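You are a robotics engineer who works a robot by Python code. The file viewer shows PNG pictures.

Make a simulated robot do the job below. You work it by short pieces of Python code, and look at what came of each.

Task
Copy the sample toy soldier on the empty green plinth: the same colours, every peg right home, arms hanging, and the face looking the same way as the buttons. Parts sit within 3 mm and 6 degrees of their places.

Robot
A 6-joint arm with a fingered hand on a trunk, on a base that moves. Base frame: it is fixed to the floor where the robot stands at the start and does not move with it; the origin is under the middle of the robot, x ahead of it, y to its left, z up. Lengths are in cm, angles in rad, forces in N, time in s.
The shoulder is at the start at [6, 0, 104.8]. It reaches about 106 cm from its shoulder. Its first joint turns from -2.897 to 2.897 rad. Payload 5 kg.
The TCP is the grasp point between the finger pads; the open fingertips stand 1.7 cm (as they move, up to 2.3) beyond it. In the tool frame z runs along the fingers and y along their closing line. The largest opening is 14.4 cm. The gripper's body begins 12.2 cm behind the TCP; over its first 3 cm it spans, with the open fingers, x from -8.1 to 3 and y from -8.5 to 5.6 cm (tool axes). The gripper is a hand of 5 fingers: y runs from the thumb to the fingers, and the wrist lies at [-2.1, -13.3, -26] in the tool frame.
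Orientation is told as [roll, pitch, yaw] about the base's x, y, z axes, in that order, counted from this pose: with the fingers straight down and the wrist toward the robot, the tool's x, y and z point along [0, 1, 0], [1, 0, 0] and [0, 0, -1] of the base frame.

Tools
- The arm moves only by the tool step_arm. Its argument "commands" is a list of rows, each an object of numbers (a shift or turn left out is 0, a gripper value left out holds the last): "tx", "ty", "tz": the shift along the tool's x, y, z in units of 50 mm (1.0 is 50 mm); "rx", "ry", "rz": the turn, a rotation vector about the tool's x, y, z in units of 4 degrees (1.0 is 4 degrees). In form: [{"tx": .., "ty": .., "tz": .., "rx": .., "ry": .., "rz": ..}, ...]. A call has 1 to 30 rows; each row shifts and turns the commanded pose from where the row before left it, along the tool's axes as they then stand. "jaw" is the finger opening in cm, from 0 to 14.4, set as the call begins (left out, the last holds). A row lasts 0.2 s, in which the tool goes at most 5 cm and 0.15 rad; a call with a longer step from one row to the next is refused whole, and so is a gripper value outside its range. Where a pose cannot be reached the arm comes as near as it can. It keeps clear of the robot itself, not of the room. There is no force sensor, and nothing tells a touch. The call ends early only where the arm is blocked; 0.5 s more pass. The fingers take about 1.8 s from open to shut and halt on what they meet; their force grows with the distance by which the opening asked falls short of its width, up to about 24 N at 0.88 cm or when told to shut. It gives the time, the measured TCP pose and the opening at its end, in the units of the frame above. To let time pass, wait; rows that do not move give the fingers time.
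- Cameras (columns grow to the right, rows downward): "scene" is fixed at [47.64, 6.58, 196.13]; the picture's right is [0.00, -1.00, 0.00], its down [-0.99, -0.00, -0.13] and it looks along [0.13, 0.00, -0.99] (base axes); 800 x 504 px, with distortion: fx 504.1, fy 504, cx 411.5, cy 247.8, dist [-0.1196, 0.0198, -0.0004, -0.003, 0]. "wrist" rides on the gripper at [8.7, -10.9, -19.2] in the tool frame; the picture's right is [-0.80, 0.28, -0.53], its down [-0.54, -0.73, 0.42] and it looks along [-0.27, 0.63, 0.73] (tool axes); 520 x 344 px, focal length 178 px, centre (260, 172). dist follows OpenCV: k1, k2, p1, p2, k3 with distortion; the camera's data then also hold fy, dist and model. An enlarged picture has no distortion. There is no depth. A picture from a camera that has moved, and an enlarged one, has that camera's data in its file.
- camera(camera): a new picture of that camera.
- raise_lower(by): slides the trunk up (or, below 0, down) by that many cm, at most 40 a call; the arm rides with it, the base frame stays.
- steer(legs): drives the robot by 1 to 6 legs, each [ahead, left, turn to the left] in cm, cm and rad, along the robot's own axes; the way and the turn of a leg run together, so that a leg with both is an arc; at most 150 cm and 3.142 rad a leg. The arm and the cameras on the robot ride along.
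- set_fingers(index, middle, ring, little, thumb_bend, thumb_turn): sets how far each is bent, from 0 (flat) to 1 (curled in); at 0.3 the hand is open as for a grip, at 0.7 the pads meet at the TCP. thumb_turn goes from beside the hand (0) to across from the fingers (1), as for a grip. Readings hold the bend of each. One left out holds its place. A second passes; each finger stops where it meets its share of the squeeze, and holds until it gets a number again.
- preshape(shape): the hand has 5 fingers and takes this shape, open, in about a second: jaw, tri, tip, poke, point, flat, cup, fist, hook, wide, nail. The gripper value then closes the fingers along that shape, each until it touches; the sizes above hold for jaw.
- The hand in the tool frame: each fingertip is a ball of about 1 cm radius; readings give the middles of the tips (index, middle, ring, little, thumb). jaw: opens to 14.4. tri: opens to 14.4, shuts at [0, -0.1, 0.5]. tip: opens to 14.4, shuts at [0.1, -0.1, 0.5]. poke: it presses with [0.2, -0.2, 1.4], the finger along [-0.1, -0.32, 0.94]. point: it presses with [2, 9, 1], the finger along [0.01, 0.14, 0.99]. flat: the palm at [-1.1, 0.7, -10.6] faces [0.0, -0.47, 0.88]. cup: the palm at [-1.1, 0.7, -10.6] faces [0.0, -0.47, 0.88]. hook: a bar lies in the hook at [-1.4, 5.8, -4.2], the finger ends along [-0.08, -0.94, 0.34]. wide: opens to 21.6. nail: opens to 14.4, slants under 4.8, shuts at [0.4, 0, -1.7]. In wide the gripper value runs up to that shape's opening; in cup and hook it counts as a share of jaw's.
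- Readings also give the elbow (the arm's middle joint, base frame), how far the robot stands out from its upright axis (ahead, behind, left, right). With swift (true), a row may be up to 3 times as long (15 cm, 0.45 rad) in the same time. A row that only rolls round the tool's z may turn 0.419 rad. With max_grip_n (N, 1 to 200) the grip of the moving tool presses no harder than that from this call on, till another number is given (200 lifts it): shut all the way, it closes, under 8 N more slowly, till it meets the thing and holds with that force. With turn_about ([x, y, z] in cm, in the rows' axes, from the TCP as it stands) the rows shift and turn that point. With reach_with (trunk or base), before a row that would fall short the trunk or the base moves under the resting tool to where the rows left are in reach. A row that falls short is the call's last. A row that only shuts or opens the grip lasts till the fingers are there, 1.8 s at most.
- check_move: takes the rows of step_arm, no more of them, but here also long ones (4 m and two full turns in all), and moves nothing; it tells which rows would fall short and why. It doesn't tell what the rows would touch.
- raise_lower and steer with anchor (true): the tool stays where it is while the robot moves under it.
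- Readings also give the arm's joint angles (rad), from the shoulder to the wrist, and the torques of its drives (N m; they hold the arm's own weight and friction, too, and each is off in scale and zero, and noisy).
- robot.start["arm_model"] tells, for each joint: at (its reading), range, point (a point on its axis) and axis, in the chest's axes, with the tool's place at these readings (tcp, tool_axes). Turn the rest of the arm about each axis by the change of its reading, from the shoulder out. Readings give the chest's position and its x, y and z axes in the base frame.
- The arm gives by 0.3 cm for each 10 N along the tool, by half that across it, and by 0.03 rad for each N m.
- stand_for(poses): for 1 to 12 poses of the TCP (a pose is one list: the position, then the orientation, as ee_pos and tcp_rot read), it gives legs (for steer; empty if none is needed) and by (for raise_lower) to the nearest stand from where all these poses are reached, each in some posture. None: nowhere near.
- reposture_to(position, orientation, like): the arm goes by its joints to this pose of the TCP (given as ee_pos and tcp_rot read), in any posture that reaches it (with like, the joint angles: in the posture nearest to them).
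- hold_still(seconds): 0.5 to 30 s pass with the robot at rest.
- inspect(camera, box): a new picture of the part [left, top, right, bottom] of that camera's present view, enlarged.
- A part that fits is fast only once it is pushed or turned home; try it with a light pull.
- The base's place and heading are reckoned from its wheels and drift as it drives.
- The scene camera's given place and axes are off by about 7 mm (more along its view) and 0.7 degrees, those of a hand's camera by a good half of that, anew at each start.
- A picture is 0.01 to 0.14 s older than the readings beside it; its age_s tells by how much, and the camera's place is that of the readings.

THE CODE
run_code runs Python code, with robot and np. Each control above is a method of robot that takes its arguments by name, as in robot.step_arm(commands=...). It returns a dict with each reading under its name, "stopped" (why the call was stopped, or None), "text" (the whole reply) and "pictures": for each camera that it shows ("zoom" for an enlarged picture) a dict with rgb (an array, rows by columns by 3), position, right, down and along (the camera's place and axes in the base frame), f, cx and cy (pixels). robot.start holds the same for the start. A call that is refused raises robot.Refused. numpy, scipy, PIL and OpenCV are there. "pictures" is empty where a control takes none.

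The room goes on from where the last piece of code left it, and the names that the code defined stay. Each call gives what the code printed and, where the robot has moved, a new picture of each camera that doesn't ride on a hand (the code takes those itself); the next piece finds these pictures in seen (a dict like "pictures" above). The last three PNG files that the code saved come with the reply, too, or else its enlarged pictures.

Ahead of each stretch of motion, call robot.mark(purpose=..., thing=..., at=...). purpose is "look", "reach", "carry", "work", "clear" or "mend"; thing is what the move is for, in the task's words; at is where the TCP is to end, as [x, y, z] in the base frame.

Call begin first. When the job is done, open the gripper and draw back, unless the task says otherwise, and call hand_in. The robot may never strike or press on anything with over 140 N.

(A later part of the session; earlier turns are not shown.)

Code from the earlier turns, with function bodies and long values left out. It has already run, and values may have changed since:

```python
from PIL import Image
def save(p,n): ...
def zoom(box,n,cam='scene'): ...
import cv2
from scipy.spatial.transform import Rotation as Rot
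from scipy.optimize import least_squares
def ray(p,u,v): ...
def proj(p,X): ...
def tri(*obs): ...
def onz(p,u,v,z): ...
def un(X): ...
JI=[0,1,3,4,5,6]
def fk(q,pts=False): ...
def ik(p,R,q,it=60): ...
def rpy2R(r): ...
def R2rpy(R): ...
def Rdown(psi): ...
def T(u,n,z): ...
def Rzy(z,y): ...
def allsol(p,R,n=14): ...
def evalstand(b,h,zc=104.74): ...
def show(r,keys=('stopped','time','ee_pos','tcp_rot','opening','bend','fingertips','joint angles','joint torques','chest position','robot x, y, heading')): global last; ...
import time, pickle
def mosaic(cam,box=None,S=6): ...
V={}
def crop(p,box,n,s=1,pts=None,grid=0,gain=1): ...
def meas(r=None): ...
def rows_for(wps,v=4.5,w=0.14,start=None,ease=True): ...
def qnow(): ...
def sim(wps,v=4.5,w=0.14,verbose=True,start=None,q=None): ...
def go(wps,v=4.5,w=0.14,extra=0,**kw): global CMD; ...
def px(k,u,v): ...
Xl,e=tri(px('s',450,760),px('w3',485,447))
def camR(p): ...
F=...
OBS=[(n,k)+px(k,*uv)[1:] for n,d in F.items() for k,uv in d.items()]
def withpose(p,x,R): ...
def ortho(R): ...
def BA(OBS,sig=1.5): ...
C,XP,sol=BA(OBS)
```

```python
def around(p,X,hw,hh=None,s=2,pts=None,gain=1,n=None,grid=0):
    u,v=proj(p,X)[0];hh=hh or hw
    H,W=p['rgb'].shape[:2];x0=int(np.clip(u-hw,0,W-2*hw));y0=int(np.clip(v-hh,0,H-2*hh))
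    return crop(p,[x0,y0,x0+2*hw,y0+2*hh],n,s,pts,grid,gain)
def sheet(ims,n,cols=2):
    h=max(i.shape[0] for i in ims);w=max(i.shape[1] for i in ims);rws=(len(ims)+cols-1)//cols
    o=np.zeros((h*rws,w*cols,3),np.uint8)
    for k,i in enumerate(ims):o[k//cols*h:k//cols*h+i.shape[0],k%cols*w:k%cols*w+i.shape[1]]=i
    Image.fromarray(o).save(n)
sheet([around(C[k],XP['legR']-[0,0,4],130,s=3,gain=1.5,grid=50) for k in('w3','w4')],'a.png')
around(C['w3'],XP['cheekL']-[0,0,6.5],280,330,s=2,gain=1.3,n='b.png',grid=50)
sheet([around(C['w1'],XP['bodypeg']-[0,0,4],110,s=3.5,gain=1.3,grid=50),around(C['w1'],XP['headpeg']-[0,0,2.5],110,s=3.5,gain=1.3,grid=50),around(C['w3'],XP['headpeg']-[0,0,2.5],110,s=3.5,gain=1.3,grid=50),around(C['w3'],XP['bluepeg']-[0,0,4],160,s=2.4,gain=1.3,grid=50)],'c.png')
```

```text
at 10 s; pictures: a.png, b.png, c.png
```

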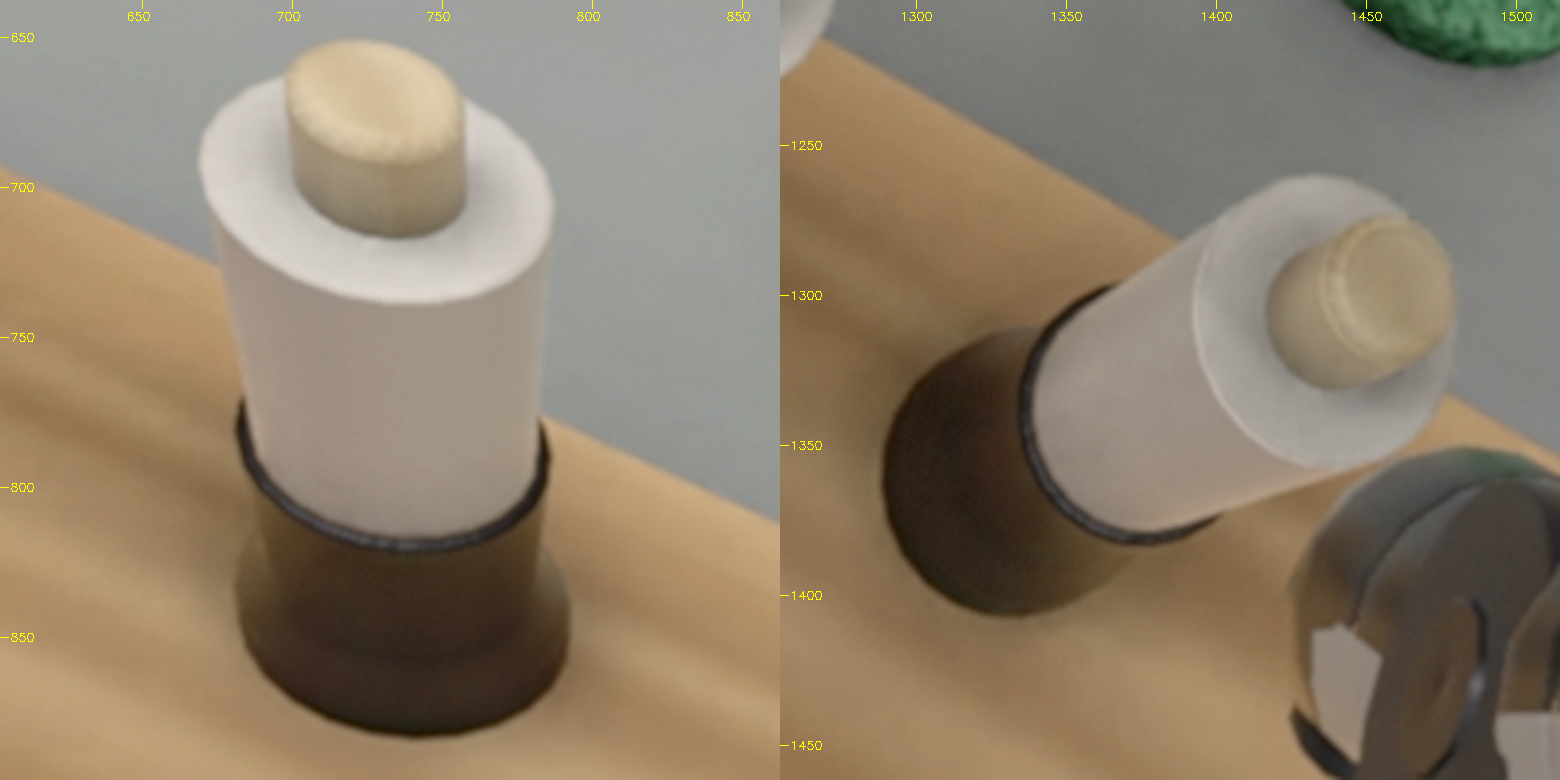

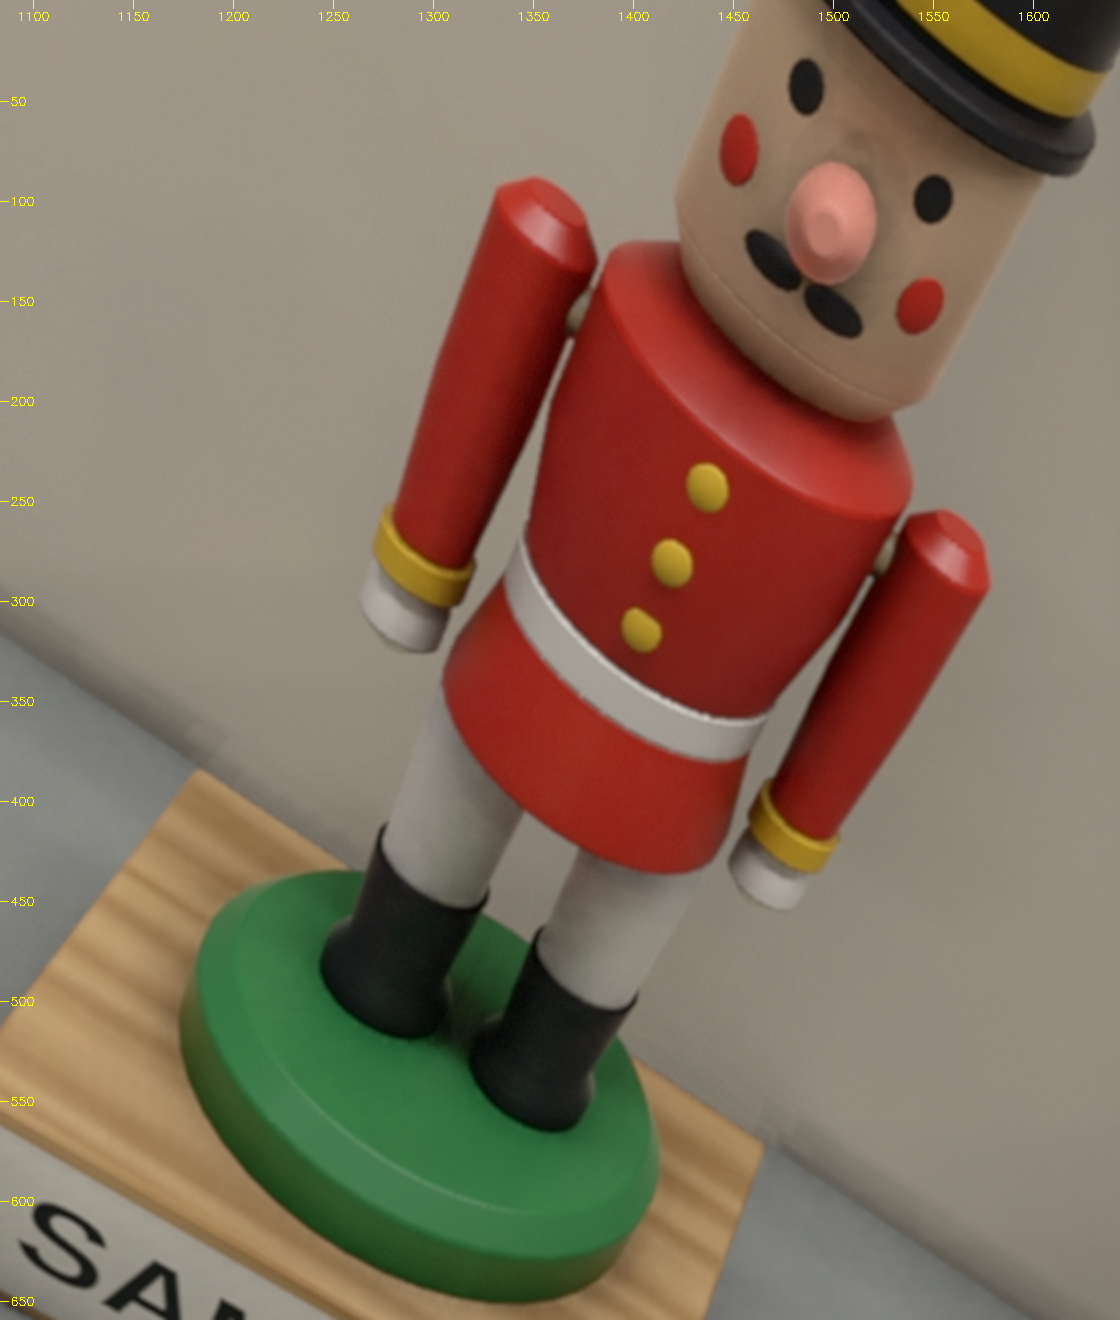

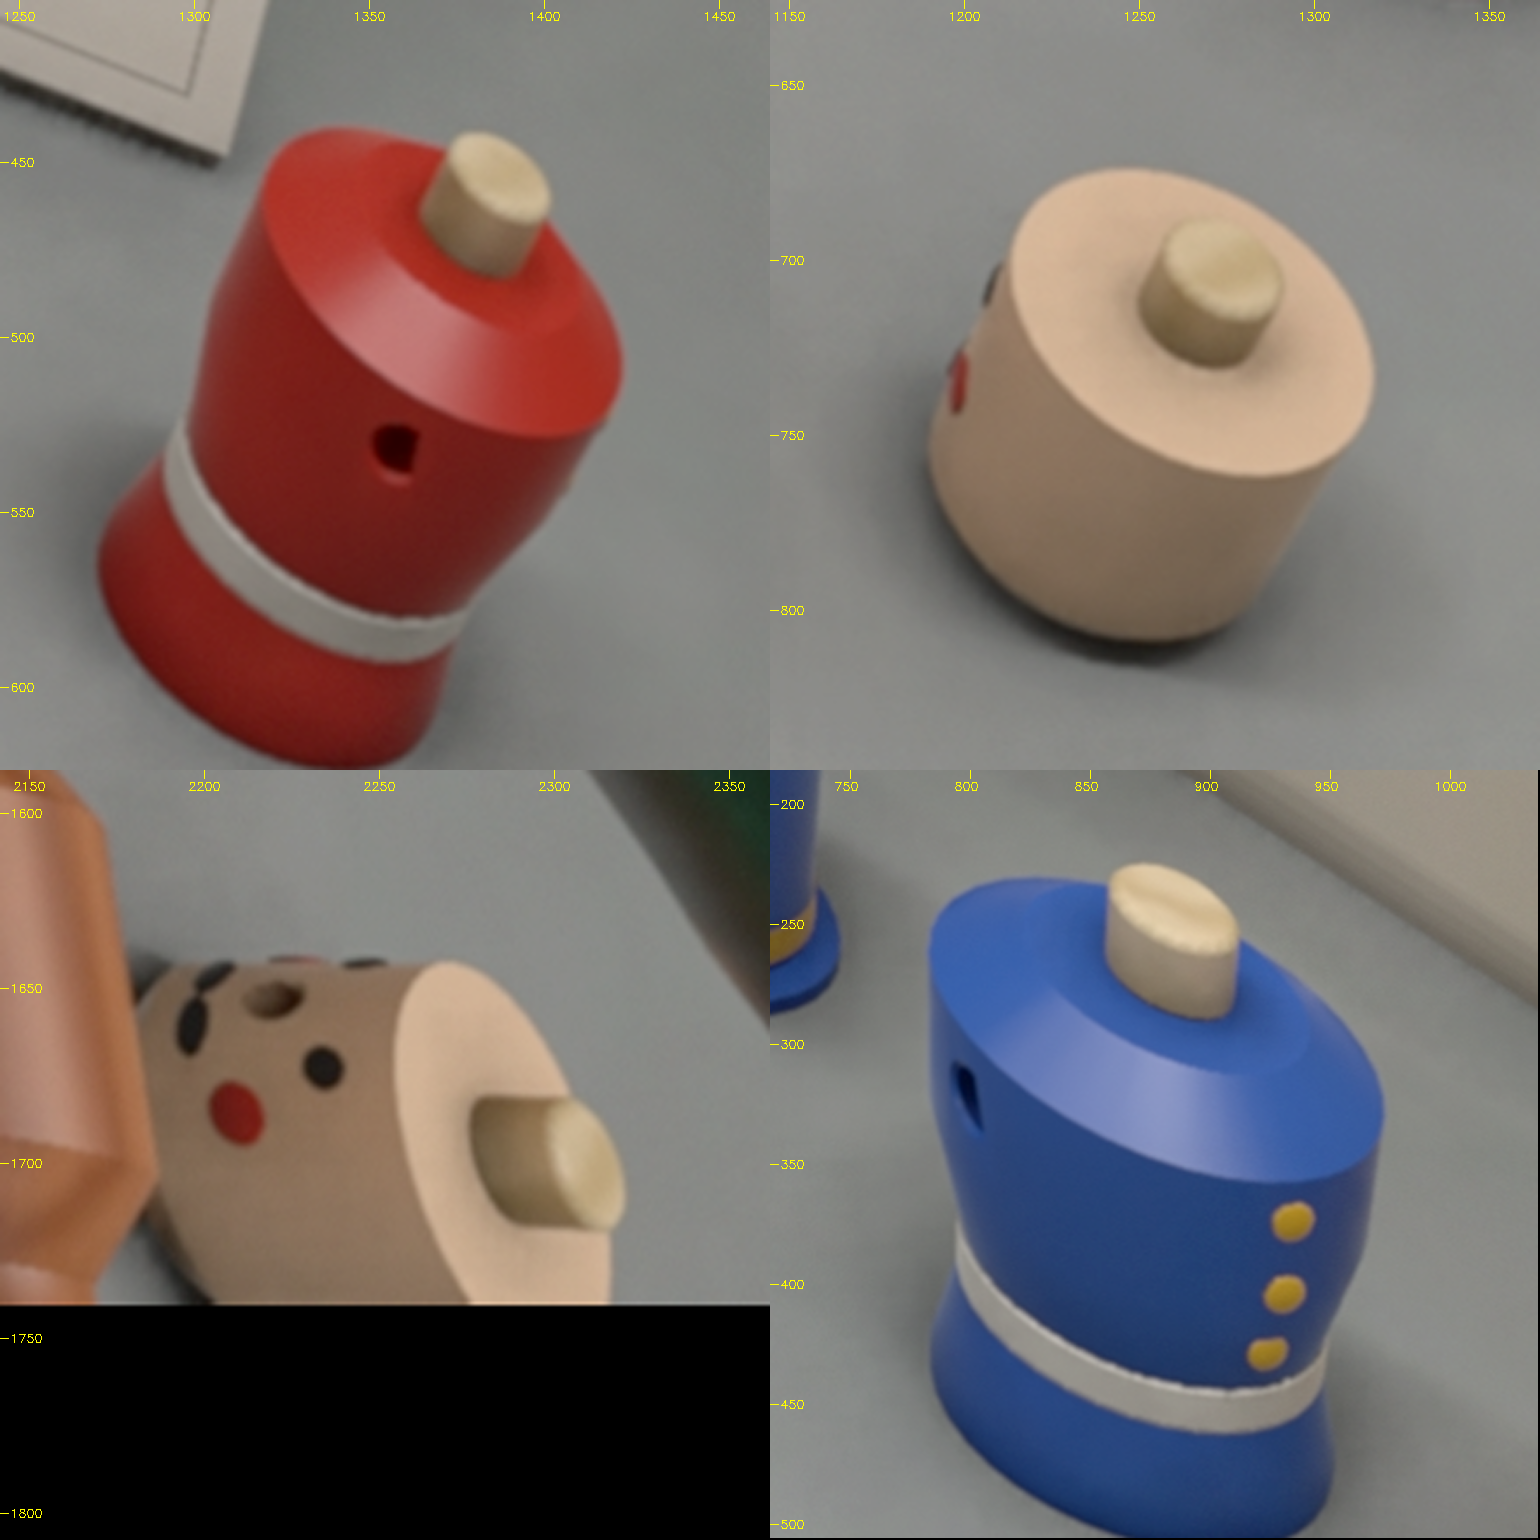

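```python
from scipy.ndimage import map_coordinates,gaussian_filter1d
G={};SG={}
def setp(**k):
    for n,(v,s) in k.items():G[n]=float(v);SG[n]=s
setp(zt=(80.3,.5),zb=(82.85,.5))
setp(p_R=(5.0,.3),p_r=(4.5,.3),p_h=(1.85,.3),p_hc=(1.35,.3),p_d=(1.7,.1),p_rh=(.71,.1))
setp(l_r0=(1.4,.2),l_h0=(.5,.4),l_rb=(1.22,.2),l_hb=(3.1,.5),l_rw=(1.12,.2),l_rt=(1.2,.2),l_h=(6.7,.5),l_rp=(.58,.1),l_hp=(1.1,.3))
setp(b_r0=(2.75,.3),b_rw=(2.4,.3),b_hw0=(2.0,.5),b_hw1=(2.7,.5),b_rs=(2.7,.3),b_hc=(5.0,.5),b_hs=(6.7,.5),b_rn=(1.7,.3),b_h=(7.5,.5),b_rp=(.72,.1),b_hp=(1.15,.3))
setp(h_r=(2.25,.2),h_h=(3.9,.4),h_hc=(.5,.3),h_rp=(.72,.1),h_hp=(1.1,.3))
setp(t_rb=(2.7,.3),t_hb=(.3,.2),t_r0=(2.25,.2),t_rt=(2.35,.2),t_h=(4.4,.4),t_rh=(.47,.1))
def m_plinth(g):
    return dict(prof=[(g['p_R'],0),(g['p_R'],g['p_hc']),(g['p_r'],g['p_h'])],circ=[(g['p_R'],g['p_hc']),(g['p_r'],g['p_h']),(g['p_R'],0),(g['p_rh'],g['p_h'],g['p_d']),(g['p_rh'],g['p_h'],-g['p_d'])],sil=[0])
def m_leg(g):
    h=g['l_h'];return dict(prof=[(g['l_r0'],0),(g['l_r0'],g['l_h0']),(1.12,1.3),(g['l_rb'],g['l_hb']),(g['l_rw'],g['l_hb']+.001),(g['l_rt'],h),(g['l_rp'],h+.001),(g['l_rp'],h+g['l_hp']-.06)],
      circ=[(g['l_r0'],0),(g['l_rw'],g['l_hb']+.002),(g['l_rt'],h),(g['l_rp'],h+.002),(g['l_rp'],h+g['l_hp']-.06,0,'sil')],sil=[0,4,6])
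def m_body(g):
    h=g['b_h'];return dict(prof=[(g['b_r0'],0),(g['b_rw'],g['b_hw0']),(g['b_rw'],g['b_hw1']),(g['b_rs'],g['b_hc']),(g['b_rs'],g['b_hs']),(g['b_rn'],h),(g['b_rp'],h+.001),(g['b_rp'],h+g['b_hp']-.06)],
      circ=[(g['b_r0'],0),(g['b_rw'],g['b_hw0']),(g['b_rw'],g['b_hw1']),(g['b_rs'],g['b_hs']),(g['b_rn'],h),(g['b_rp'],h+.002),(g['b_rp'],h+g['b_hp']-.06,0,'sil')],sil=[0,2,3,6])
def m_head(g):
    h=g['h_h'];return dict(prof=[(g['h_r']-.4,0),(g['h_r'],g['h_hc']),(g['h_r'],h),(g['h_rp'],h+.001),(g['h_rp'],h+g['h_hp']-.06)],
      circ=[(g['h_r'],g['h_hc']),(g['h_r'],h),(g['h_rp'],h+.002),(g['h_rp'],h+g['h_hp']-.06,0,'sil')],sil=[1,3])
def m_hat(g):
    return dict(prof=[(g['t_rb'],0),(g['t_rb'],g['t_hb']),(g['t_r0'],g['t_hb']+.15),(g['t_rt'],g['t_h'])],circ=[(g['t_rb'],0,0,'sil'),(g['t_rb'],g['t_hb'],0,'sil'),(g['t_rt'],g['t_h']),(g['t_rh'],g['t_h'])],sil=[2])
def edgepts(m,o,R,cp):
    c=R.T@(cp-o);P=[];Tn=[];fl=[]
    az=np.arctan2(c[1],c[0]);D=np.hypot(c[0],c[1])
    for ci in m['circ']:
        r,h=ci[:2];ox=ci[2] if len(ci)>2 else 0;n=48 if (len(ci)>2 and ci[2]) or m.get('small') else 72
        a=np.arange(n)*2*np.pi/n
        P.append(np.stack([ox+r*np.cos(a),r*np.sin(a),np.full(n,h)],1));Tn.append(np.stack([-np.sin(a),np.cos(a),0*a],1))
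        fl.append(np.full(n,1 if len(ci)>3 else 0))
    for i in m['sil']:
        (r0,h0),(r1,h1)=m['prof'][i],m['prof'][i+1];k=(r1-r0)/(h1-h0)
        cs=np.clip((r0+k*(c[2]-h0))/max(D,1e-6),-1,1);t=np.linspace(.12,.88,12)
        for s in(1,-1):
            a=az+s*np.arccos(cs);r=r0+(r1-r0)*t
            P.append(np.stack([r*np.cos(a),r*np.sin(a),h0+(h1-h0)*t],1));Tn.append(np.tile([k*np.cos(a),k*np.sin(a),1],(12,1)));fl.append(np.full(12,2 if abs(cs)>=1 else 0))
    return np.vstack(P)@R.T+o,np.vstack(Tn)@R.T,np.concatenate(fl)
def hits(m,o,R,P,cp,sgn=1,tol=.035):
    pr=np.array(m['prof']);L=(P-o)@R;c=R.T@(cp-o);d=c-L;d/=np.linalg.norm(d,axis=1)[:,None]
    t=np.r_[np.arange(.08,2,.06),np.arange(2,22,.2)]*sgn;Q=L[:,None]+d[:,None]*t[None,:,None]
    rr=np.hypot(Q[...,0],Q[...,1]);h=Q[...,2]
    rp=np.minimum(np.interp(h+tol,pr[:,1],pr[:,0],0,0),np.interp(h-tol,pr[:,1],pr[:,0],0,0))
    return (rr<rp-tol).any(1)
def findedge(p,uv,nr,k,thr=2.0):
    s=np.arange(-k-3,k+3.01,.5);tg=np.stack([-nr[:,1],nr[:,0]],1);prof=0
    for o in(-1.5,0,1.5):
        Q=uv[:,None]+nr[:,None]*s[None,:,None]+tg[:,None]*o
        prof=prof+np.stack([map_coordinates(p['rgb'][...,c],[Q[...,1],Q[...,0]],order=1,output=float,mode='nearest') for c in range(3)],-1)/3
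    g=np.linalg.norm(gaussian_filter1d(prof,1.6,axis=1,order=1),axis=-1)*2
    lm=np.zeros_like(g,bool);lm[:,1:-1]=(g[:,1:-1]>=g[:,:-2])&(g[:,1:-1]>g[:,2:]);lm&=(np.abs(s)<=k)[None]
    sc=np.where(lm,np.sqrt(g)*np.exp(-.5*(s/(k*.8))**2)[None],0);i=np.clip(sc.argmax(1),1,len(s)-2);ar=np.arange(len(i))
    a,b,c=g[ar,i-1],g[ar,i],g[ar,i+1];off=np.clip(.5*(a-c)/np.minimum(a-2*b+c,-1e-9),-1,1)
    return s[i]+.5*off,(sc.max(1)>0)&(b>thr),b
def handmask(p,uv,rad=1.25):
    # rough hand silhouette in the 6x wrist mosaic
    if p.get('cam')!='wrist':return np.zeros(len(uv),bool)
    m=np.zeros((2064//4,3120//4),np.uint8)
    cv2.fillPoly(m,[np.array([[1830,760],[1900,695],[2030,695],[3120,1150],[3120,2064],[2500,2064],[2140,1360],[1740,1610],[1600,1500],[1610,1330],[1700,1130],[1860,1010],[1820,880]])//4],1)
    ft=np.array(p['read']['fingertips']);cp={'position':HE_t,'right':HE_R[:,0],'down':HE_R[:,1],'along':HE_R[:,2],'f':p['f'],'cx':p['cx'],'cy':p['cy']}
    for i,base in((0,(1880,860)),(1,(1900,980)),(4,(1700,1470))):
        c=proj(cp,ft[i])[0];r=rad*p['f']/((ft[i]-HE_t)@HE_R[:,2])
        cv2.line(m,tuple((c/4).astype(int).tolist()),(base[0]//4,base[1]//4),1,int(2*r/4*1.15))
    for pg in p.get('mask',[]):cv2.fillPoly(m,[np.array(pg)//4],1)
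    ii=np.clip((uv/4).astype(int),0,[m.shape[1]-1,m.shape[0]-1]);return m[ii[:,1],ii[:,0]]>0
HE_t=np.mean([meas(V[k]['read'])[1].T@(V[k]['position']-meas(V[k]['read'])[0]) for k in['w1','w2','w3','w4']],0)
HE_R=ortho(np.mean([meas(V[k]['read'])[1].T@camR(V[k]) for k in['w1','w2','w3','w4']],0))
def addview(k,s=(.08,.002)):
    for i in range(3):G[f'{k}_t{i}']=0.;SG[f'{k}_t{i}']=s[0];G[f'{k}_r{i}']=0.;SG[f'{k}_r{i}']=s[1]
for k in['w1','w2','w3','w4']:addview(k)
addview('s',(1.,.015));addview('he',(.25,.005))
def v3(g,n):return np.array([g[n+'0'],g[n+'1'],g[n+'2']])
for i in range(3):G[f'he_t{i}']=sol[i];G[f'he_r{i}']=sol[3+i];G[f's_t{i}']=sol[6+i];G[f's_r{i}']=sol[9+i]
for j,k in enumerate(['w1','w2','w3','w4']):
    for i in range(3):G[f'{k}_t{i}']=sol[12+6*j+i];G[f'{k}_r{i}']=sol[15+6*j+i]
def rv(a):return cv2.Rodrigues(np.asarray(a,float))[0]
def cam(k,g=None):
    g=g or G;p=V[k]
    if 'R' not in p:p['R']=ortho(camR(p))
    if p['cam']=='scene':return withpose(p,p['position']+v3(g,'s_t'),rv(v3(g,'s_r'))@p['R'])
    R=p['R'];x=p['position']+R@v3(g,'he_t');R=R@rv(v3(g,'he_r'));tcp=np.array(p['read']['ee_pos']);D=rv(v3(g,k+'_r'))
    return withpose(p,tcp+v3(g,k+'_t')+D@(x-tcp),D@R)
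OBJ={}
def addobj(n,model,x,y,z,yaw=0,views=(),zs=None):
    OBJ[n]=dict(m=model,z=z,views=list(views));setp(**{n+'_x':(x,1),n+'_y':(y,1),n+'_a':(yaw,.2),n+'_tx':(0,.05),n+'_ty':(0,.05),n+'_dz':(0,.3)})
def opose(n,g=None):
    g=g or G;o=OBJ[n]
    if 'pose' in o:return o['pose'](g)
    z=g[o['z']] if isinstance(o['z'],str) else o['z'](g)
    return np.array([g[n+'_x'],g[n+'_y'],z+g[n+'_dz']]),rv([g[n+'_tx'],g[n+'_ty'],0])@rv([0,0,g[n+'_a']])@o.get('R0',np.eye(3))
pc=(XP['holeL']+XP['holeR'])/2;d=XP['holeR']-XP['holeL']
addobj('pl',m_plinth,pc[0],pc[1],'zt',np.arctan2(d[1],d[0]),['s','w1','w2'])
addobj('legR',m_leg,*XP['legR'][:2],'zb',0,['s','w3','w4']);addobj('legL',m_leg,*XP['legL'][:2],'zb',0,['s','w3','w4'])
addobj('body',m_body,*XP['bodypeg'][:2],'zt',0,['s','w1']);addobj('blue',m_body,*XP['bluepeg'][:2],'zt',0,['s','w3','w4'])
addobj('head',m_head,*XP['headpeg'][:2],'zt',0,['s','w1']);addobj('hat',m_hat,*XP['hat'][:2],'zt',0,['s','w4']);addobj('bhat',m_hat,*XP['bluehat'][:2],'zt',0,['s','w3','w4'])
def visible(n,k,occ=()):
    p=cam(k);m=OBJ[n]['m'](G);o,R=opose(n);P,Tn,fl=edgepts(m,o,R,p['position'])
    uv=proj(p,P);t=proj(p,P+.01*Tn)-uv;t/=np.linalg.norm(t,axis=1)[:,None]+1e-12
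    ok=~hits(m,o,R,P,p['position'])&(fl!=2)
    if (fl==1).any():
        i=np.where(fl==1)[0];L=(P[i]-o)@R;c=R.T@(p['position']-o)
        dd=(P[i]-p['position']);dd/=np.linalg.norm(dd,axis=1)[:,None]
        pr=np.array(m['prof']);tt=np.arange(.05,.35,.05);Q=L[:,None]+(dd@R)[:,None]*tt[None,:,None]
        ok[i]&=~(np.hypot(Q[...,0],Q[...,1])<np.interp(Q[...,2],pr[:,1],pr[:,0],0,0)).any(1)
    for n2 in occ:
        if n2!=n:ok&=~hits(OBJ[n2]['m'](G),*opose(n2),P,p['position'],tol=-.03)
    H,W=p['rgb'].shape[:2];ok&=(uv>8).all(1)&(uv[:,0]<W-8)&(uv[:,1]<H-8)&~handmask(p,uv)
    return p,uv,np.stack([-t[:,1],t[:,0]],1),ok
def overlay(n,k,hw=130,s=3,occ=(),gain=1.3,names=None,dz=None):
    pts=[]
    for n2 in names or [n]:
        p,uv,nr,ok=visible(n2,k,occ);pts.append((uv[ok],(0,255,255)))
    o,R=opose(n);pr=np.array(OBJ[n]['m'](G)['prof'])
    return around(p,o+R[:,2]*(pr[:,1].mean() if dz is None else dz),hw,s=s,pts=pts,gain=gain)
sheet([overlay('legR','w3',s=2),overlay('legR','w4',s=2),overlay('body','w1',s=2),overlay('head','w1',s=2),overlay('pl','w2',160,1.6),overlay('hat','w4',260,1)],'a.png',3)
```

```text
at 10 s; pictures: a.png
```

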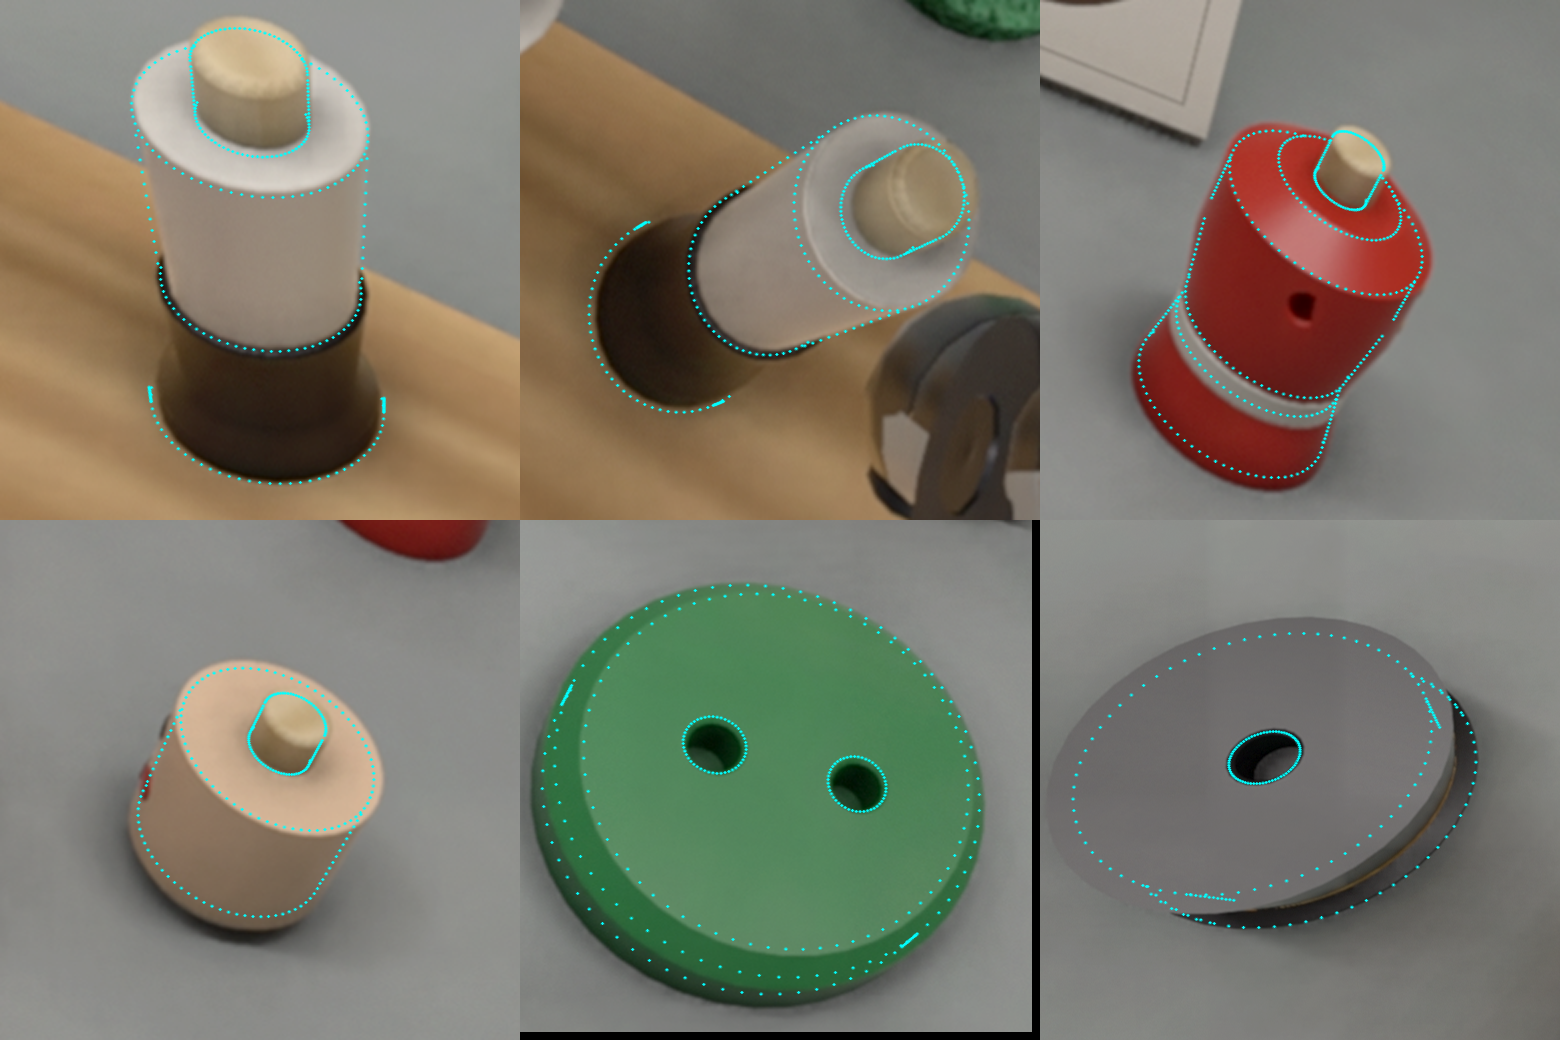

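```python
class Trk(dict):
    def __init__(s,d):super().__init__(d);s.used=set()
    def __getitem__(s,k):s.used.add(k);return dict.__getitem__(s,k)
for n,X in XP.items():
    for i in range(3):G[f'X{n}_{i}']=X[i];SG[f'X{n}_{i}']=5
def ptblock(n,k,u,v,sig=1.5):
    return lambda g:(proj(cam(k,g),v3(g,f'X{n}_'))[0]-(u,v))/sig
def edgeblock(n,k,K,occ=(),sig=1.2):
    p,uv,nr,ok=visible(n,k,occ);i=np.where(ok)[0]
    if len(i)==0:return None
    d,f,b=findedge(p,uv[i],nr[i],K);i=i[f];tgt=uv[i]+nr[i]*d[f][:,None];nn=nr[i];w=np.clip(b[f]/6,.3,1)
    def fun(g):
        p=cam(k,g);P=edgepts(OBJ[n]['m'](g),*opose(n,g),p['position'])[0][i]
        return ((proj(p,P)-tgt)*nn).sum(1)*w/sig
    fun.name=(n,k);fun.sig=sig
    return fun
def GN(blocks,free,prior,it=3,c=1.0,ret=False):
    free=list(free);ix={k:i for i,k in enumerate(free)};use=[]
    for b in blocks:
        t=Trk(G);b(t);use.append([k for k in t.used if k in ix])
    for _ in range(it):
        H=np.diag([1/SG[k]**2 for k in free]);gr=np.array([(G[k]-prior[k])/SG[k]**2 for k in free])
        for b,u in zip(blocks,use):
            if not u:continue
            r=b(G);J=np.zeros((len(r),len(u)))
            for j,k in enumerate(u):
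                h=1e-4*min(SG[k],1)*10;G[k]+=h;J[:,j]=(b(G)-r)/h;G[k]-=h
            w=1/(1+(r/getattr(b,'c',c))**2);ii=[ix[k] for k in u]
            H[np.ix_(ii,ii)]+=J.T@(J*w[:,None]);gr[ii]+=J.T@(w*r)
        d=-np.linalg.solve(H,gr)
        for k,x in zip(free,d):G[k]+=x
    return dict(zip(free,np.sqrt(np.diag(np.linalg.inv(H)))))
setp(p_R=(5.2,.3),p_r=(4.62,.3),l_r0=(1.3,.2),l_h=(6.9,.5),l_rw=(1.05,.2),l_rt=(1.16,.2),l_rb=(1.17,.2),b_r0=(2.95,.3),b_rs=(2.9,.3),b_rw=(2.5,.3),b_hw0=(1.8,.5),b_hw1=(2.5,.5),b_h=(7.6,.5),h_r=(2.42,.2),h_hc=(.3,.3),t_rt=(2.65,.2),t_r0=(2.45,.2),t_rb=(2.8,.3),t_rh=(.5,.1))
PR=dict(G)
for k in PR:
    if k.split('_')[0] in('s','he','w1','w2','w3','w4'):PR[k]=0.
bad={('c2','w3'),('c3','s'),('bTFR','s'),('bBFR','s'),('sx3','s')}
PB=[ptblock(*o) for o in OBS if o[:2] not in bad]
for b in PB:b.c=2
fixed=[k for k in G if k.endswith(('_tx','_ty','_dz'))]+[n+'_a' for n in OBJ if n!='pl']
free=[k for k in G if k not in fixed]
t=time.time()
for K in(7,5,3,2.5):
    EB=[edgeblock(n,k,K) for n in OBJ for k in OBJ[n]['views']]
    sd=GN(PB+EB,free,PR,it=3,c=max(.6,K/4))
    print(K,time.time()-t,[(b.name,round(float(np.median(np.abs(b(G)))*b.sig),2)) for b in EB])
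print({k:(round(G[k],3),round(sd[k],3)) for k in free if not k.startswith('X')})
sheet([overlay('legR','w3',s=2),overlay('legR','w4',s=2),overlay('body','w1',s=2),overlay('head','w1',s=2),overlay('pl','w2',160,1.6),overlay('hat','w4',260,1),overlay('blue','w3',170,1.5),overlay('pl','s',160,1.6),overlay('bhat','w3',130,2)],'a.png',3)
```

```text
7 1.5504474639892578 [(('pl', 's'), 0.3), (('pl', 'w1'), 0.43), (('pl', 'w2'), 0.26), (('legR', 's'), 0.18), (('legR', 'w3'), 0.3), (('legR', 'w4'), 0.25), (('legL', 's'), 0.2), (('legL', 'w3'), 0.32), (('legL', 'w4'), 0.26), (('body', 's'), 0.41), (('body', 'w1'), 0.55), (('blue', 's'), 0.39), (('blue', 'w3'), 0.96), (('blue', 'w4'), 0.93), (('head', 's'), 0.53), (('head', 'w1'), 0.37), (('hat', 's'), 0.17), (('hat', 'w4'), 0.34), (('bhat', 's'), 0.24), (('bhat', 'w3'), 0.38), (('bhat', 'w4'), 0.38)]
5 3.034677028656006 [(('pl', 's'), 0.21), (('pl', 'w1'), 0.27), (('pl', 'w2'), 0.2), (('legR', 's'), 0.2), (('legR', 'w3'), 0.19), (('legR', 'w4'), 0.24), (('legL', 's'), 0.2), (('legL', 'w3'), 0.27), (('legL', 'w4'), 0.24), (('body', 's'), 0.19), (('body', 'w1'), 0.27), (('blue', 's'), 0.21), (('blue', 'w3'), 0.33), (('blue', 'w4'), 0.23), (('head', 's'), 0.31), (('head', 'w1'), 0.26), (('hat', 's'), 0.18), (('hat', 'w4'), 0.32), (('bhat', 's'), 0.22), (('bhat', 'w3'), 0.3), (('bhat', 'w4'), 0.31)]
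3 4.661294937133789 [(('pl', 's'), 0.16), (('pl', 'w1'), 0.25), (('pl', 'w2'), 0.19), (('legR', 's'), 0.21), (('legR', 'w3'), 0.19), (('legR', 'w4'), 0.24), (('legL', 's'), 0.21), (('legL', 'w3'), 0.23), (('legL', 'w4'), 0.22), (('body', 's'), 0.17), (('body', 'w1'), 0.27), (('blue', 's'), 0.2), (('blue', 'w3'), 0.3), (('blue', 'w4'), 0.2), (('head', 's'), 0.21), (('head', 'w1'), 0.24), (('hat', 's'), 0.13), (('hat', 'w4'), 0.21), (('bhat', 's'), 0.17), (('bhat', 'w3'), 0.3), (('bhat', 'w4'), 0.32)]
2.5 6.163275480270386 [(('pl', 's'), 0.15), (('pl', 'w1'), 0.24), (('pl', 'w2'), 0.18), (('legR', 's'), 0.21), (('legR', 'w3'), 0.18), (('legR', 'w4'), 0.23), (('legL', 's'), 0.2), (('legL', 'w3'), 0.23), (('legL', 'w4'), 0.22), (('body', 's'), 0.15), (('body', 'w1'), 0.27), (('blue', 's'), 0.19), (('blue', 'w3'), 0.3), (('blue', 'w4'), 0.21), (('head', 's'), 0.17), (('head', 'w1'), 0.24), (('hat', 's'), 0.12), (('hat', 'w4'), 0.2), (('bhat', 's'), 0.16), (('bhat', 'w3'), 0.29), (('bhat', 'w4'), 0.32)]
{'zt': (np.float64(80.17), np.float64(0.204)), 'zb': (np.float64(82.777), np.float64(0.203)), 'p_R': (np.float64(5.181), np.float64(0.01)), 'p_r': (np.float64(4.592), np.float64(0.009)), 'p_h': (np.float64(2.189), np.float64(0.015)), 'p_hc': (np.float64(1.466), np.float64(0.016)), 'p_d': (np.float64(1.7), np.float64(0.005)), 'p_rh': (np.float64(0.71), np.float64(0.003)), 'l_r0': (np.float64(1.335), np.float64(0.003)), 'l_h0': (np.float64(0.5), np.float64(0.4)), 'l_rb': (np.float64(1.17), np.float64(0.2)), 'l_hb': (np.float64(3.203), np.float64(0.016)), 'l_rw': (np.float64(1.063), np.float64(0.004)), 'l_rt': (np.float64(1.195), np.float64(0.003)), 'l_h': (np.float64(6.935), np.float64(0.017)), 'l_rp': (np.float64(0.59), np.float64(0.002)), 'l_hp': (np.float64(1.164), np.float64(0.008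)), 'b_r0': (np.float64(2.895), np.float64(0.007)), 'b_rw': (np.float64(2.531), np.float64(0.007)), 'b_hw0': (np.float64(2.137), np.float64(0.014)), 'b_hw1': (np.float64(3.031), np.float64(0.015)), 'b_rs': (np.float64(2.883), np.float64(0.006)), 'b_hc': (np.float64(5.108), np.float64(0.059)), 'b_hs': (np.float64(7.141), np.float64(0.016)), 'b_rn': (np.float64(1.791), np.float64(0.005)), 'b_h': (np.float64(7.976), np.float64(0.017)), 'b_rp': (np.float64(0.784), np.float64(0.003)), 'b_hp': (np.float64(1.148), np.float64(0.009)), 'h_r': (np.float64(2.396), np.float64(0.006)), 'h_h': (np.float64(4.341), np.float64(0.021)), 'h_hc': (np.float64(0.616), np.float64(0.026)), 'h_rp': (np.float64(0.794), np.float64(0.005)), 'h_hp': (np.float64(1.127), np.float64(0.025)), 't_rb': (np.float64(2.793), np.float64(0.006)), 't_hb': (np.float64(0.233), np.float64(0.031)), 't_r0': (np.float64(2.412), np.float64(0.008)), 't_rt': (np.float64(2.692), np.float64(0.005)), 't_h': (np.float64(4.162), np.float64(0.012)), 't_rh': (np.float64(0.513), np.float64(0.002)), 'w1_t0': (np.float64(-0.005), np.float64(0.067)), 'w1_r0': (np.float64(0.001), np.float64(0.001)), 'w1_t1': (np.float64(0.007), np.float64(0.068)), 'w1_r1': (np.float64(0.0), np.float64(0.001)), 'w1_t2': (np.float64(0.035), np.float64(0.049)), 'w1_r2': (np.float64(-0.001), np.float64(0.001)), 'w2_t0': (np.float64(0.035), np.float64(0.047)), 'w2_r0': (np.float64(0.0), np.float64(0.001)), 'w2_t1': (np.float64(0.038), np.float64(0.048)), 'w2_r1': (np.float64(0.001), np.float64(0.001)), 'w2_t2': (np.float64(0.044), np.float64(0.05)), 'w2_r2': (np.float64(0.001), np.float64(0.001)), 'w3_t0': (np.float64(0.044), np.float64(0.045)), 'w3_r0': (np.float64(-0.0), np.float64(0.001)), 'w3_t1': (np.float64(-0.038), np.float64(0.046)), 'w3_r1': (np.float64(-0.001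), np.float64(0.001)), 'w3_t2': (np.float64(-0.003), np.float64(0.044)), 'w3_r2': (np.float64(-0.001), np.float64(0.001)), 'w4_t0': (np.float64(-0.061), np.float64(0.063)), 'w4_r0': (np.float64(-0.001), np.float64(0.001)), 'w4_t1': (np.float64(-0.01), np.float64(0.064)), 'w4_r1': (np.float64(-0.0), np.float64(0.001)), 'w4_t2': (np.float64(-0.075), np.float64(0.044)), 'w4_r2': (np.float64(-0.0), np.float64(0.001)), 's_t0': (np.float64(-1.577), np.float64(0.183)), 's_r0': (np.float64(-0.001), np.float64(0.001)), 's_t1': (np.float64(0.599), np.float64(0.183)), 's_r1': (np.float64(-0.001), np.float64(0.0)), 's_t2': (np.float64(0.586), np.float64(0.254)), 's_r2': (np.float64(-0.003), np.float64(0.002)), 'he_t0': (np.float64(-0.044), np.float64(0.187)), 'he_r0': (np.float64(-0.01), np.float64(0.001)), 'he_t1': (np.float64(-0.097), np.float64(0.185)), 'he_r1': (np.float64(0.001), np.float64(0.001)), 'he_t2': (np.float64(0.005), np.float64(0.184)), 'he_r2': (np.float64(0.001), np.float64(0.002)), 'pl_x': (np.float64(69.462), np.float64(0.205)), 'pl_y': (np.float64(0.593), np.float64(0.201)), 'pl_a': (np.float64(-1.05), np.float64(0.003)), 'legR_x': (np.float64(56.844), np.float64(0.2)), 'legR_y': (np.float64(44.763), np.float64(0.197)), 'legL_x': (np.float64(53.654), np.float64(0.199)), 'legL_y': (np.float64(49.838), np.float64(0.197)), 'body_x': (np.float64(102.888), np.float64(0.257)), 'body_y': (np.float64(-20.281), np.float64(0.251)), 'blue_x': (np.float64(70.908), np.float64(0.227)), 'blue_y': (np.float64(60.739), np.float64(0.225)), 'head_x': (np.float64(87.21), np.float64(0.236)), 'head_y': (np.float64(-23.086), np.float64(0.231)), 'hat_x': (np.float64(40.51), np.float64(0.188)), 'hat_y': (np.float64(53.61), np.float64(0.188)), 'bhat_x': (np.float64(69.6), np.float64(0.234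)), 'bhat_y': (np.float64(72.151), np.float64(0.233))}
at 10 s; pictures: a.png
```

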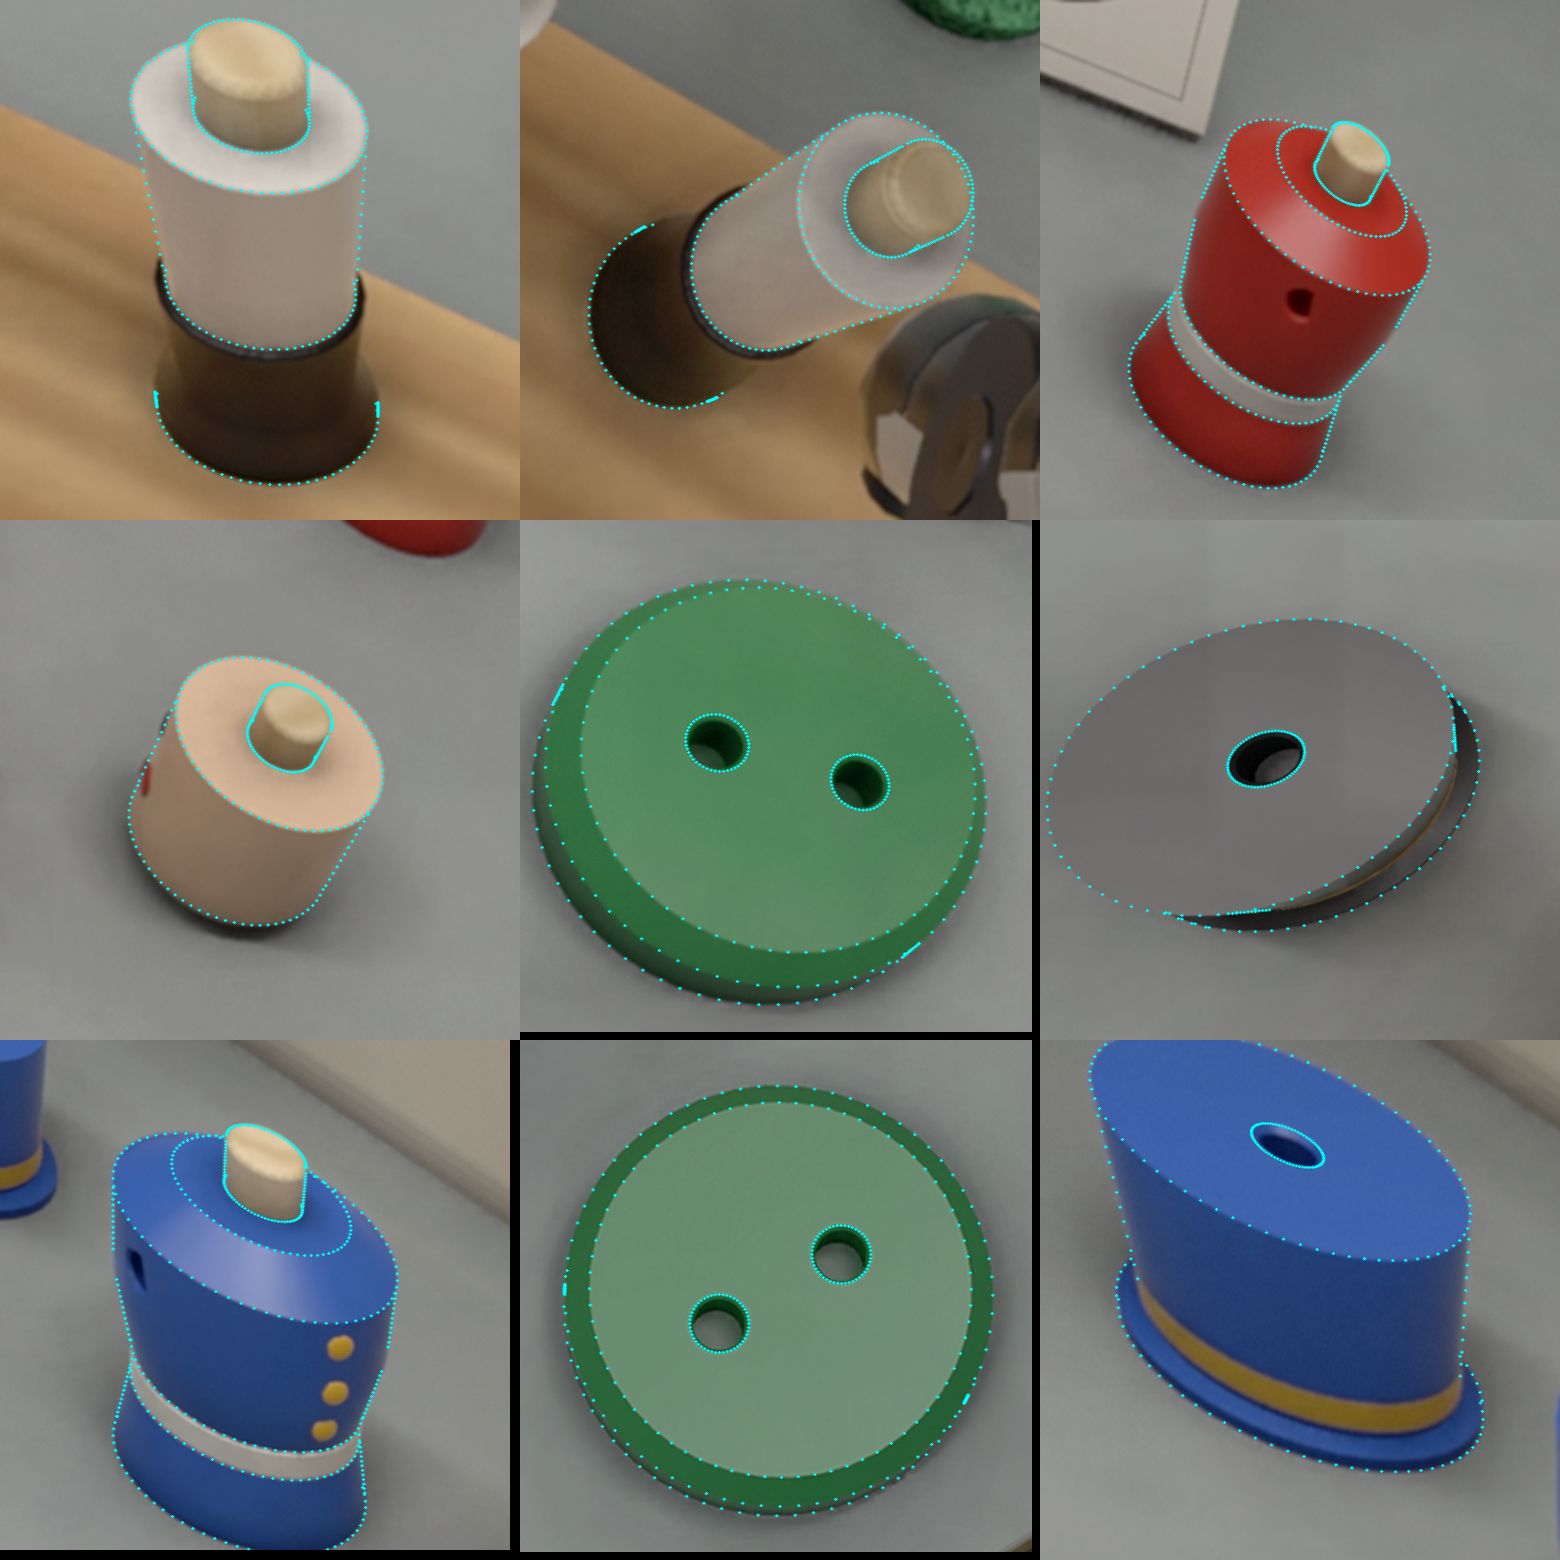

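```python
def toolpose(k):
    p=cam(k);R=camR(p)@rv(v3(G,'he_r')).T;x=p['position']-R@v3(G,'he_t');Rt=R@HE_R.T
    return x-Rt@HE_t,Rt
def sphere_pts(p,X,r,n=40):
    d=X-p['position'];D=np.linalg.norm(d);d/=D;a=np.cross(d,[0.1,0.2,1]);a/=np.linalg.norm(a);b=np.cross(d,a);t=np.arange(n)*2*np.pi/n
    return proj(p,X-d*r*r/D+r*np.sqrt(1-r*r/D/D)*(np.outer(np.cos(t),a)+np.outer(np.sin(t),b)))
def tips(k,s=1.8,hw=280,extra=[],r=1.0,gain=2.0):
    p=cam(k);x,R=toolpose(k);ft=np.array(p['read']['fingertips'])
    pts=[(sphere_pts(p,x+R@f,r),(0,255,0)) for f in ft[[0,1,4]]]+[(proj(p,x),(255,0,0))]+extra
    return around(p,x,hw,s=s,pts=pts,gain=gain,grid=100)
print(HE_t,[V[k]['read']['fingertips'] for k in['w2','w3','w4']])
sheet([tips('w3',1.4),tips('w4',1.4)],'a.png')
for k in['w1','w2','w3','w4']:
    x,R=toolpose(k);print(k,x,R2rpy(R),V[k]['read']['ee_pos'],V[k]['read']['tcp_rot'])
```

```text
[  8.835 -10.971 -19.121] [[[1.3, 3.99, 0.5], [-1.33, 3.88, 0.55], [-3.54, -0.97, -7.9], [-5.23, -1.22, -8.79], [0.09, -4.05, 0.35]], [[1.25, 3.66, 0.59], [-1.32, 3.74, 0.65], [-3.51, -1.0, -7.77], [-5.11, -1.06, -8.78], [-0.07, -3.9, 0.44]], [[1.22, 3.46, 0.59], [-1.26, 3.5, 0.63], [-3.51, -1.0, -7.77], [-5.16, -1.19, -8.77], [-0.03, -3.53, 0.39]]]
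w1 [ 61.052 -36.968 102.419] [-0.     0.    -0.003] [61.1, -36.92, 102.4] [0.0, 0.001, -0.004]
w2 [ 61.916  -8.031 100.046] [-0.006  0.008  0.21 ] [61.89, -8.05, 100.01] [-0.005, 0.005, 0.211]
w3 [60.061 21.173 98.566] [-0.     0.005  0.404] [60.15, 21.04, 98.52] [-0.001, 0.007, 0.404]
w4 [57.396 44.624 94.451] [-0.001  0.006  0.566] [57.29, 44.69, 94.55] [-0.001, 0.005, 0.568]
at 10 s; pictures: a.png
```

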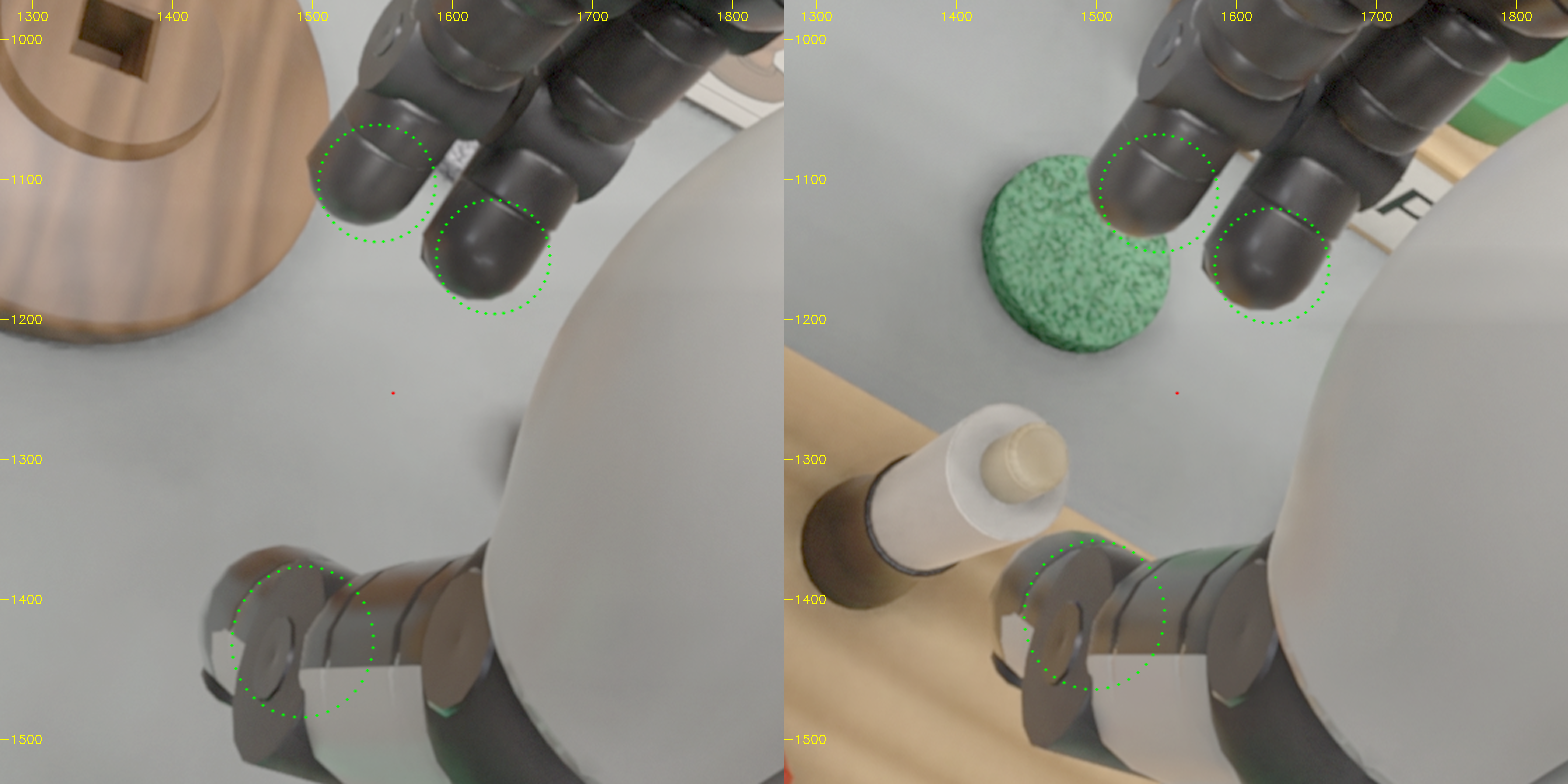

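```python
def tipcam(g,p):
    R=HE_R@rv(v3(g,'he_r'));return withpose(p,HE_t+HE_R@v3(g,'he_t'),R)
for k in['w1','w2','w3','w4']:
    if k=='w1':continue
    p=tipcam(G,V[k]);ft=np.array(p['read']['fingertips'])
    for i,(a0,a1,r,sh) in {0:(20,150,33,(-8,-4)),1:(10,140,33,(-8,-4)),4:(170,290,46,(-15,-10))}.items():
        c0=proj(p,ft[i])[0];c=c0+sh
        for K in(7,4,3):
            a=np.radians(np.linspace(a0,a1,30));nr=np.stack([np.cos(a),np.sin(a)],1)
            d,f,b=findedge(p,c+r*nr,nr,K);Q=(c+(r+d[:,None])*nr)[f]
            s=least_squares(lambda x:np.linalg.norm(Q-x[:2],axis=1)-x[2],[*c,r],loss='cauchy');c=s.x[:2];r=s.x[2]
        dep=(ft[i]-p['position'])@p['along']
        print(k,i,c-c0,(c-c0)*dep/p['f'],round(r*dep/p['f'],3),np.abs(s.fun).mean().round(2))
```

```text
w2 0 [-17.286   6.874] [-0.416  0.166] 0.539 0.52
w2 1 [-10.489 -12.284] [-0.259 -0.304] 1.037 0.43
w2 4 [-21.227 -12.689] [-0.417 -0.249] 0.855 0.99
w3 0 [ -8.365 -11.242] [-0.201 -0.27 ] 0.99 0.3
w3 1 [ -9.319 -10.876] [-0.23  -0.269] 1.032 0.44
w3 4 [30.299 40.688] [0.601 0.807] 2.047 1.14
w4 0 [ -9.816 -11.527] [-0.234 -0.275] 1.015 0.34
w4 1 [-7.273 -9.749] [-0.179 -0.239] 1.022 0.39
w4 4 [-17.333 -16.164] [-0.347 -0.323] 0.869 0.72
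at 10 s; pictures: none, as the robot has not moved
```

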